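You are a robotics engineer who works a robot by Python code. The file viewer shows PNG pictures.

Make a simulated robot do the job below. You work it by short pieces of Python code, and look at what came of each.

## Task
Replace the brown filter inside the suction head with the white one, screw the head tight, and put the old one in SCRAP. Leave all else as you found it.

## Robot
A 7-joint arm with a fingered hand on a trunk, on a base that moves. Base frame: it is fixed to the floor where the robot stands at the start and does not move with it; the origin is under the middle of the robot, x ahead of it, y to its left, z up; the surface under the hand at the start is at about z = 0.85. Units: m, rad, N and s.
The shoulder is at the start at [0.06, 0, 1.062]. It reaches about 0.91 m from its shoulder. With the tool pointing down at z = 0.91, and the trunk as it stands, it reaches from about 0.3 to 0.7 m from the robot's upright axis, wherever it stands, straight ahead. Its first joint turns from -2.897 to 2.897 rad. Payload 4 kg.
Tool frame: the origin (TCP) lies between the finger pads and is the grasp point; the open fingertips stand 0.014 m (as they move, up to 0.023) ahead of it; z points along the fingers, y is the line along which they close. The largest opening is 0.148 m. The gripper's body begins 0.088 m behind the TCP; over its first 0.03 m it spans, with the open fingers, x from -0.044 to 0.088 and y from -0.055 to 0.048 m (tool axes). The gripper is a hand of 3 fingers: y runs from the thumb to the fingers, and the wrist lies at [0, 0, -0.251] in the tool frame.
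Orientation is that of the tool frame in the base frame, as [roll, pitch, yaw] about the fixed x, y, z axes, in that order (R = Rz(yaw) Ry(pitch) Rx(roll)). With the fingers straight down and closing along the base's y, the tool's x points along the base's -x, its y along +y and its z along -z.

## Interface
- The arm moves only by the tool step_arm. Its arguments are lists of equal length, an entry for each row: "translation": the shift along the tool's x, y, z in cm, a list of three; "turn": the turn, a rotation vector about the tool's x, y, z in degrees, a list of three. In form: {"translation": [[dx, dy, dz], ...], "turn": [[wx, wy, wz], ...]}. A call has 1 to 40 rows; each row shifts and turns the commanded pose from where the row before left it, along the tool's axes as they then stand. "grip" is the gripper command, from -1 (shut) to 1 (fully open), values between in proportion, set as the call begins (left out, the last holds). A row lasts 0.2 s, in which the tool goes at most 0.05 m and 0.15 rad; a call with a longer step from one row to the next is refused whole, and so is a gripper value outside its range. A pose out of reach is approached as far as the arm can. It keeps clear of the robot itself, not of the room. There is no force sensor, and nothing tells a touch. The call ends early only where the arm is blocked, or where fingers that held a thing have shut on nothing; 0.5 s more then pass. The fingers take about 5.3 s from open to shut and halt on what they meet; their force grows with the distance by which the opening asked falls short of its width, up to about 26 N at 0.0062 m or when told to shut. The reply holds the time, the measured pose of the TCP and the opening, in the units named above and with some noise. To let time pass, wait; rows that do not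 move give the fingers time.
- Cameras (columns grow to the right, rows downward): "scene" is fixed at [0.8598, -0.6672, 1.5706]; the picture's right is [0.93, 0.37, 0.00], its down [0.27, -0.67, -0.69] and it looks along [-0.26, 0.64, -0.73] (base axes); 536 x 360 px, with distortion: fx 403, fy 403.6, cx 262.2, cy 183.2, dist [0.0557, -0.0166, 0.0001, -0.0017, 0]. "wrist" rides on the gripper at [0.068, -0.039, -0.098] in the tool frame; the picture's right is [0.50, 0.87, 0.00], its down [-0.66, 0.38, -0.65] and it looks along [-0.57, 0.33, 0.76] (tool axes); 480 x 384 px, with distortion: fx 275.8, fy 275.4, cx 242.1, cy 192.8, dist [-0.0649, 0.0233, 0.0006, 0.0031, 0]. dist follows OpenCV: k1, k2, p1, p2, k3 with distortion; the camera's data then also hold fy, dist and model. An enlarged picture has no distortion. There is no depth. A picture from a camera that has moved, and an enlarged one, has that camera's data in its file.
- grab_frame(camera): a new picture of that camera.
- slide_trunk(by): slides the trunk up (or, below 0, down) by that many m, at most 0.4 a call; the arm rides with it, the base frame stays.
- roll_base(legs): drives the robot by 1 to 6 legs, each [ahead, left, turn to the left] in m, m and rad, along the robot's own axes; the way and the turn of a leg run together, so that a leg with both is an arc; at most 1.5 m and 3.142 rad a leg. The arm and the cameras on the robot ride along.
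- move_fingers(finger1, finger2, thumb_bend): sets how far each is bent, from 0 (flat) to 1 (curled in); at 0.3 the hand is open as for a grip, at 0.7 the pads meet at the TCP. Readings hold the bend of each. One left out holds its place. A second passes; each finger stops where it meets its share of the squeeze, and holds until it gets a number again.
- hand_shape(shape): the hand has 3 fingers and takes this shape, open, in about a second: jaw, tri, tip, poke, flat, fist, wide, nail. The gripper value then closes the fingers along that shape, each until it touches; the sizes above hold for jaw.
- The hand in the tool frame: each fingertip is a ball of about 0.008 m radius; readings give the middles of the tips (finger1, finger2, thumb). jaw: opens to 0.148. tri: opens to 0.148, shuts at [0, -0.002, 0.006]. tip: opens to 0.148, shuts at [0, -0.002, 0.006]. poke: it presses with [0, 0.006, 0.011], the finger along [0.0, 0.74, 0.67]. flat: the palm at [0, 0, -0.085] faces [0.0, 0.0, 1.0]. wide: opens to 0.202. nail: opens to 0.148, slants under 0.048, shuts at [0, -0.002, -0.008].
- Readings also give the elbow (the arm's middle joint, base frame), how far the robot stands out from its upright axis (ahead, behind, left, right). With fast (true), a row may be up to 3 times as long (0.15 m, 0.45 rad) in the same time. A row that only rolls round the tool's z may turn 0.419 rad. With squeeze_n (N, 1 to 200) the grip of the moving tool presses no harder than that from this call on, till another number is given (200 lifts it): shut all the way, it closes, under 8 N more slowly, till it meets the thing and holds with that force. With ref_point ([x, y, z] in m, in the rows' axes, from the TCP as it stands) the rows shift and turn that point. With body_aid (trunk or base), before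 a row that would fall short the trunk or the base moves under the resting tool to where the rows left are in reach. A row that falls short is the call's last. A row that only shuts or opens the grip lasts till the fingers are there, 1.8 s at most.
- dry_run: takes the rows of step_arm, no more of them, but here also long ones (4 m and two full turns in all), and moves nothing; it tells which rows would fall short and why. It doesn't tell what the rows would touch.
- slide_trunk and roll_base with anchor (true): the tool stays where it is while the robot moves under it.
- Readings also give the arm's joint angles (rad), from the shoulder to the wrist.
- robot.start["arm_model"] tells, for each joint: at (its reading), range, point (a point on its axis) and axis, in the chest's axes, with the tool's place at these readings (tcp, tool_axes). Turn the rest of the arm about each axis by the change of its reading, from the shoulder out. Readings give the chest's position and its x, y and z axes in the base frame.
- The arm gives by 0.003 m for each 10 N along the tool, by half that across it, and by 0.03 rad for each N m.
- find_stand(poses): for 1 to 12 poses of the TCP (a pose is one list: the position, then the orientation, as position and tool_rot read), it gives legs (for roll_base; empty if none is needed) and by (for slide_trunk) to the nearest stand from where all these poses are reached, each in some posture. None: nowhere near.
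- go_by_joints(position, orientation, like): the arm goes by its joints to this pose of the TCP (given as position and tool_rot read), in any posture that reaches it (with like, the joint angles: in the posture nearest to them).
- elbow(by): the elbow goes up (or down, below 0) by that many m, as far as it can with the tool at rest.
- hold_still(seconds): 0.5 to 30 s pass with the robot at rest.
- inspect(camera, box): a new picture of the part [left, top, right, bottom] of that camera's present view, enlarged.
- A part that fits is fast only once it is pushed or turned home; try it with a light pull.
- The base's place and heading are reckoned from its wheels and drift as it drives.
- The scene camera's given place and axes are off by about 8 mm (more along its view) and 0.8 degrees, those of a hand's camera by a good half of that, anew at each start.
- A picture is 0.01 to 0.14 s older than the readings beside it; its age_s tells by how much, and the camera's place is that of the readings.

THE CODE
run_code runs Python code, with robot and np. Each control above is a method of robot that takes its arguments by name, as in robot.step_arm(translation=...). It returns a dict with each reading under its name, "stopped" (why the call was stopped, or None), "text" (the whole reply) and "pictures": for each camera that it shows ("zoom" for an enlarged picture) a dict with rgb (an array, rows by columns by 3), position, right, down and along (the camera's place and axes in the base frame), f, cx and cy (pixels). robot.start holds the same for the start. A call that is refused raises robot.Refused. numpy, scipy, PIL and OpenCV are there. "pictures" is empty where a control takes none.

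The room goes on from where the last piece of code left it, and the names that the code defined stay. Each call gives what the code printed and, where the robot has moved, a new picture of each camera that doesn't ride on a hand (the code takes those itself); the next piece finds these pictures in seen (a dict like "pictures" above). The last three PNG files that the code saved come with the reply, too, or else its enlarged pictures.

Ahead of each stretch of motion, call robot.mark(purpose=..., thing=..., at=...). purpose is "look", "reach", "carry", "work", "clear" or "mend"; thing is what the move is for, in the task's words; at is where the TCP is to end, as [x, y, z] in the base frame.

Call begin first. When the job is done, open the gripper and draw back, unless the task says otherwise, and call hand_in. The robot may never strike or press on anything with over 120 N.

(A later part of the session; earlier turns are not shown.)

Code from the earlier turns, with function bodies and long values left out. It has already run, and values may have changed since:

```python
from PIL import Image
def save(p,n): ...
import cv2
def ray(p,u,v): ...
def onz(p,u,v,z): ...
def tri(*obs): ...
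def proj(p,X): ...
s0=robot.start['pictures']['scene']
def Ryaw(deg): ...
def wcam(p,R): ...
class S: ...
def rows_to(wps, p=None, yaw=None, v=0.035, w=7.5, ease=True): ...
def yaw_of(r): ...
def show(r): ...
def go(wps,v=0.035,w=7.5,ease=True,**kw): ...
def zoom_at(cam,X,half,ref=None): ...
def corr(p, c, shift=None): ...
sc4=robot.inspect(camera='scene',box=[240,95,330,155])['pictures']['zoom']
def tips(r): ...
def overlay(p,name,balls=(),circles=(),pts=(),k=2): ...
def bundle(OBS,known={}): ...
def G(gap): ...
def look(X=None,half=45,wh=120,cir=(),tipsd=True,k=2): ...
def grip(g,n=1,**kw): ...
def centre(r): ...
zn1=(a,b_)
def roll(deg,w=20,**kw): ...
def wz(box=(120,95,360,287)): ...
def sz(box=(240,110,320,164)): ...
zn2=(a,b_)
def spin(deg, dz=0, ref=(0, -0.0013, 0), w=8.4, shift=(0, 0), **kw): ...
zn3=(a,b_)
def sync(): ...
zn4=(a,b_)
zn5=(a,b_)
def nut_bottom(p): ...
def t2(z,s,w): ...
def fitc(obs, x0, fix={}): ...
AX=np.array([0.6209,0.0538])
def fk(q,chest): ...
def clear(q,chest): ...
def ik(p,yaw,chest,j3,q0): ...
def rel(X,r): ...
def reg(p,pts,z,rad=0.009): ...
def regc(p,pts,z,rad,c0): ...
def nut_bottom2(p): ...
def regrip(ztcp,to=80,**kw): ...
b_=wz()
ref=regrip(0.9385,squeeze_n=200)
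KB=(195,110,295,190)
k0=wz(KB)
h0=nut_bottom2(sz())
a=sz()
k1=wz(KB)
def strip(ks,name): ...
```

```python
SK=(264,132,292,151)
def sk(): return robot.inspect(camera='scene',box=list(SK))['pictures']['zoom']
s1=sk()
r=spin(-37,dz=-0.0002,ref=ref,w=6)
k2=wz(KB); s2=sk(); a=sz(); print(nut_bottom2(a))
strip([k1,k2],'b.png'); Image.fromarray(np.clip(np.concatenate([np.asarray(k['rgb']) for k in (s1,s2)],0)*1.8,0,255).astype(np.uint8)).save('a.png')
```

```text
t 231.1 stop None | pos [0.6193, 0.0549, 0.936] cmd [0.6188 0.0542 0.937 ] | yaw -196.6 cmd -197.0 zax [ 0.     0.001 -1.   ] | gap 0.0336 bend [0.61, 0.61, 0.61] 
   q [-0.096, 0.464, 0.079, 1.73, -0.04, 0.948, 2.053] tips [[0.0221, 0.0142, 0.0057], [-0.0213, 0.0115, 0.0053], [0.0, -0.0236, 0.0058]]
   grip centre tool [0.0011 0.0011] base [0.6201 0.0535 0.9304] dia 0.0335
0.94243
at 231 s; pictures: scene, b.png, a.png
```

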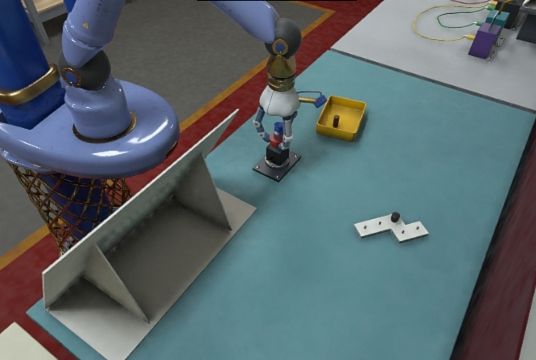

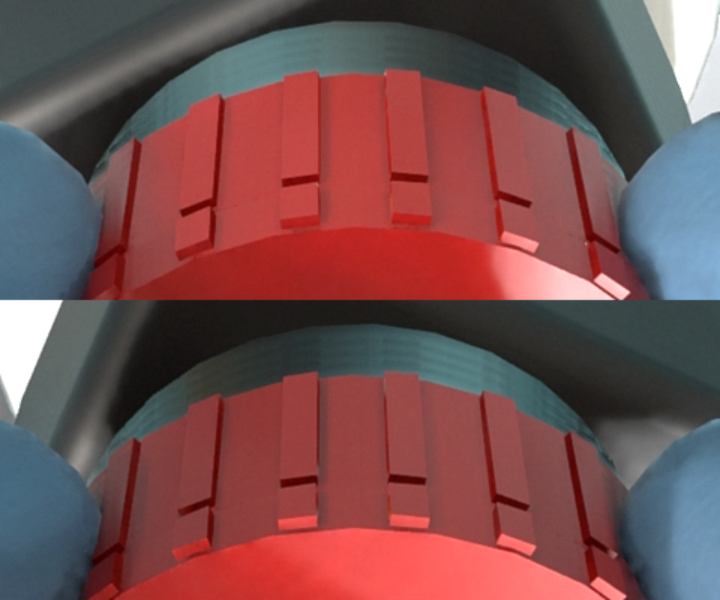

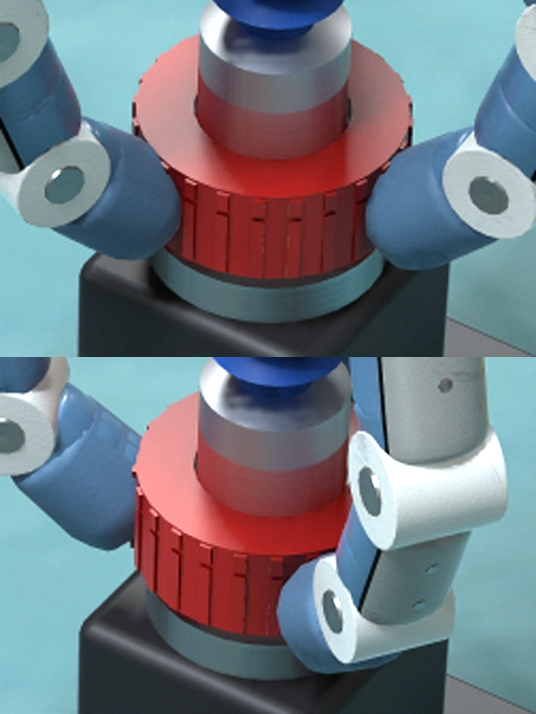

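```python
r=spin(-37,dz=0,ref=ref,w=6)
k3=wz(KB); s3=sk(); a=sz(); print(nut_bottom2(a))
strip([k2,k3],'b.png'); Image.fromarray(np.clip(np.concatenate([np.asarray(k['rgb']) for k in (s2,s3)],0)*1.8,0,255).astype(np.uint8)).save('a.png')
```

```text
t 233.0 stop None | pos [0.6208, 0.0554, 0.9364] cmd [0.6194 0.0543 0.937 ] | yaw -232.9 cmd -234.0 zax [ 0.002 -0.005 -1.   ] | gap 0.0331 bend [0.6, 0.62, 0.61] 
   q [-0.216, 0.466, -0.068, 1.726, 0.031, 0.949, 2.63] tips [[0.0249, 0.011, 0.0056], [-0.0194, 0.0166, 0.0047], [0.0002, -0.0234, 0.0069]]
   grip centre tool [0.0012 0.0019] base [0.62   0.0532 0.9307] dia 0.0347
0.94306
at 233 s; pictures: scene, b.png, a.png
```

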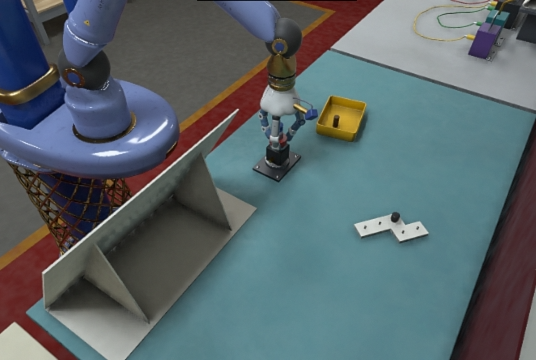

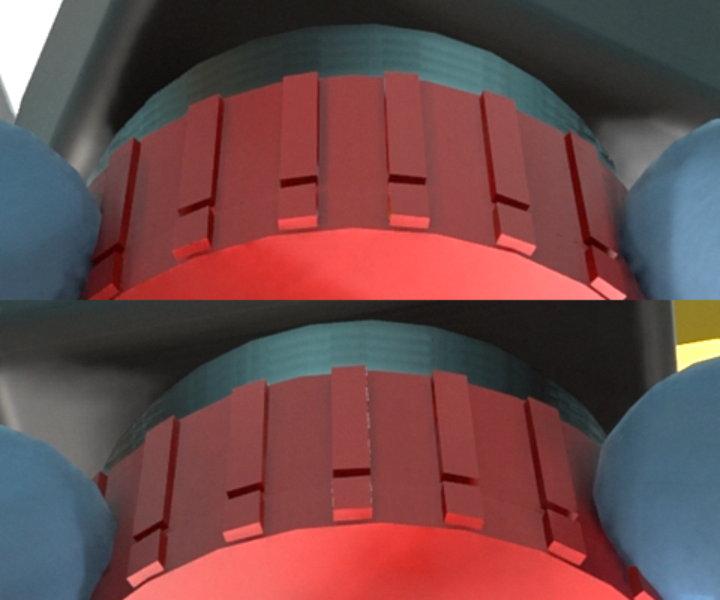

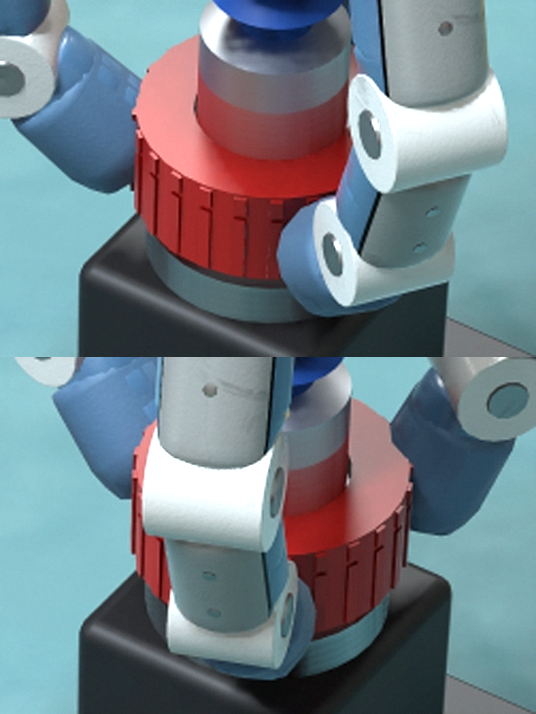

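```python
r=spin(-11,dz=0,ref=ref,w=4)
k4=wz(KB); s4=sk(); a=sz(); print(nut_bottom2(a))
strip([k3,k4],'b.png'); Image.fromarray(np.clip(np.concatenate([np.asarray(k['rgb']) for k in (s3,s4)],0)*1.8,0,255).astype(np.uint8)).save('a.png')
```

```text
t 234.2 stop None | pos [0.6208, 0.0553, 0.9361] cmd [0.6196 0.0543 0.937 ] | yaw -243.7 cmd -245.0 zax [ 0.001  0.001 -1.   ] | gap 0.0331 bend [0.6, 0.62, 0.61] 
   q [-0.244, 0.466, -0.112, 1.73, 0.059, 0.946, 2.794] tips [[0.0249, 0.011, 0.0056], [-0.0186, 0.0146, 0.005], [0.0002, -0.0234, 0.0069]]
   grip centre tool [0.0022 0.0012] base [0.6207 0.0528 0.9303] dia 0.0334
0.92642
at 234 s; pictures: scene, b.png, a.png
```

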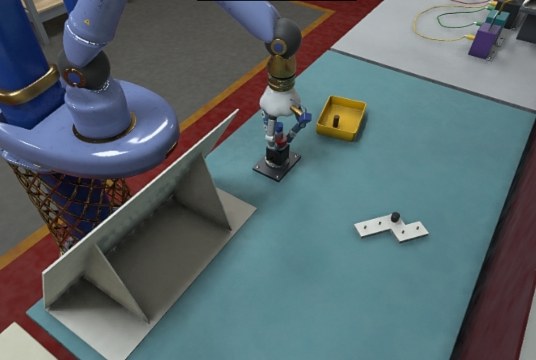

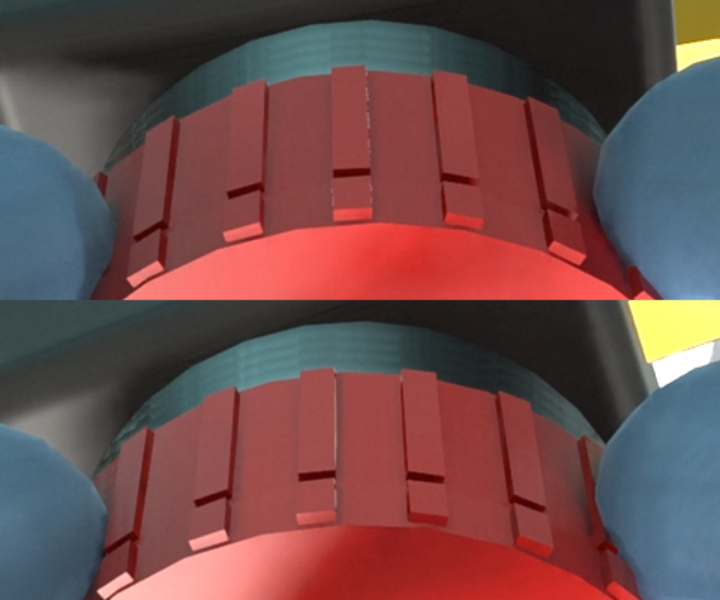

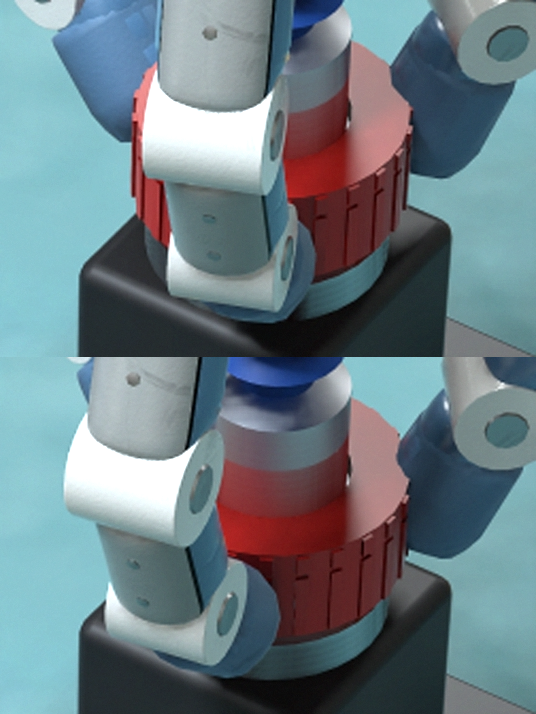

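```python
def warp_to(src,dst):
    Hh,Ww=dst['rgb'].shape[:2]; u,v=np.meshgrid(np.arange(Ww),np.arange(Hh))
    return cv2.remap(np.asarray(src['rgb']).astype(np.uint8),((u-dst['cx'])/dst['f']*src['f']+src['cx']).astype(np.float32),((v-dst['cy'])/dst['f']*src['f']+src['cy']).astype(np.float32),cv2.INTER_CUBIC)
o=warp_to(zn1[0],s4); o2=warp_to(sc4,s4); n=np.asarray(s4['rgb'])
Image.fromarray(np.clip(np.concatenate([np.concatenate([o,n],1),np.concatenate([n,o2],1)],0)*1.8,0,255).astype(np.uint8)).save('a.png')
```

```text
at 234 s; pictures: a.png
```

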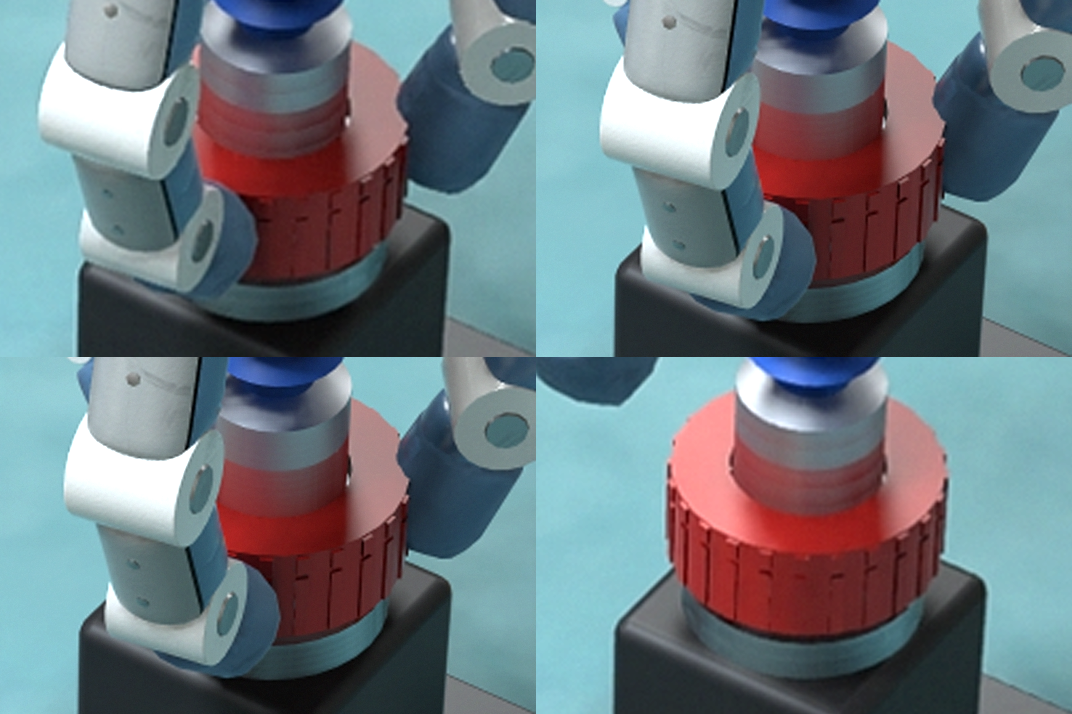

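```python
robot.mark(purpose='clear',thing='suction head',at=[0.59,0.08,1.12])
r=grip(G(0.062)); sync()
r=go([((*AX,1.02),-245),((0.59,0.08,1.12),-245)],v=0.03,grip=1.0)
a=sz((245,112,315,185)); overlay(a,'a.png')
overlay(robot.inspect(camera='scene',box=[295,85,385,145])['pictures']['zoom'],'b.png',k=1)
s_end=robot.grab_frame(camera='scene')['pictures']['scene']
Image.fromarray(np.concatenate([np.asarray(s0['rgb']),np.asarray(s_end['rgb'])],0).astype(np.uint8)).save('c.png'); print(nut_bottom2(sz()))
```

```text
t 235.6 stop None | pos [0.6203, 0.0565, 0.9381] cmd [0.6196 0.0543 0.937 ] | yaw -244.6 cmd -245.0 zax [ 0.     0.003 -1.   ] | gap 0.0614 bend [0.53, 0.54, 0.54] 
   q [-0.248, 0.464, -0.113, 1.726, 0.065, 0.953, 2.808] tips [[0.034, 0.0199, 0.0061], [-0.0331, 0.0204, 0.0061], [0.0002, -0.0382, 0.0058]]
t 237.7 stop None | pos [0.5896, 0.079, 1.121] cmd [0.59 0.08 1.12] | yaw -244.6 cmd -245.0 zax [ 0.002  0.002 -1.   ] | gap 0.1479 bend [0.3, 0.3, 0.3] 
   q [-0.321, 0.244, -0.122, 1.466, 0.031, 1.429, 2.897] tips [[0.0709, 0.0413, 0.006], [-0.0708, 0.0413, 0.0059], [0.0, -0.0829, 0.0056]]
0.92651
at 238 s; pictures: scene, a.png, b.png, c.png
```

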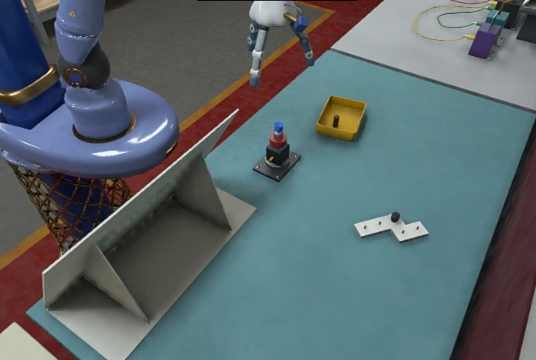

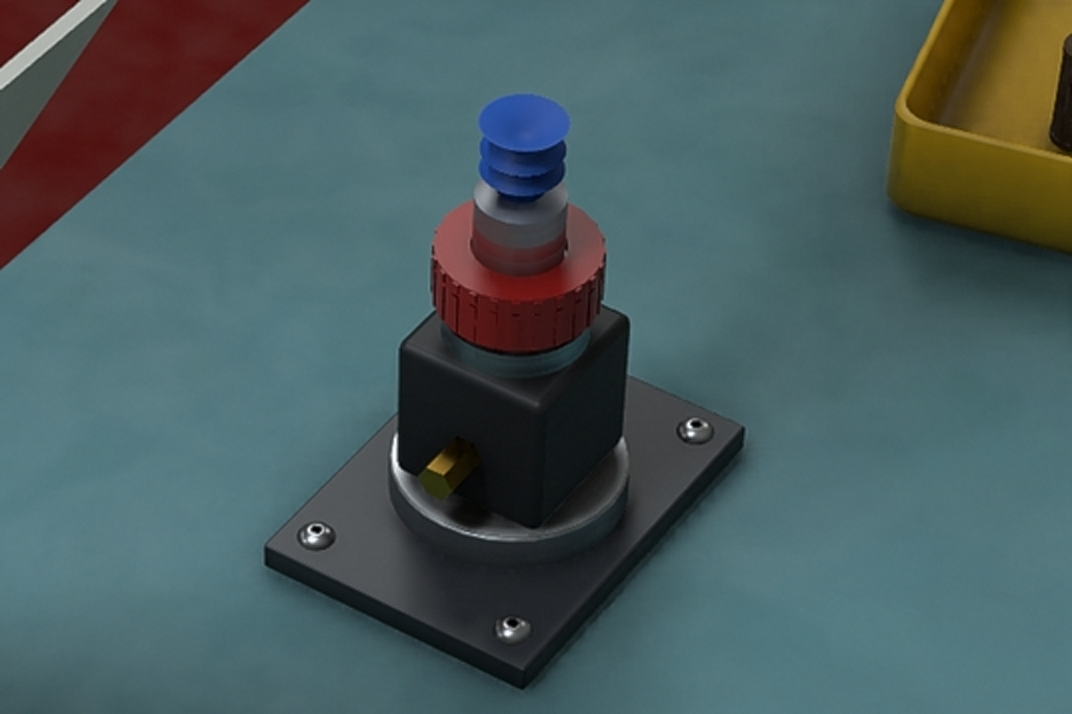

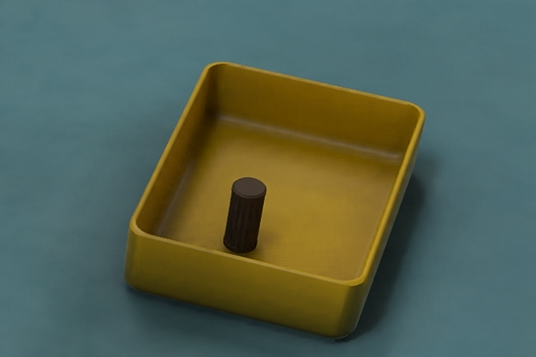

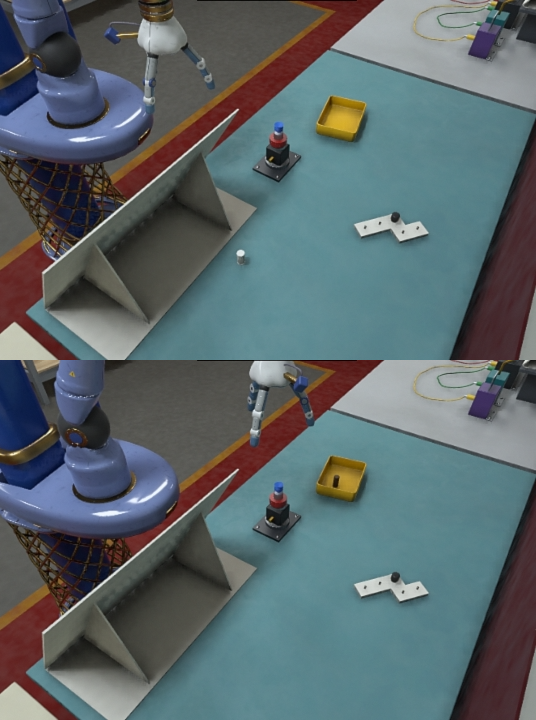

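Request:
hand_in()

```text
Handed in.
```

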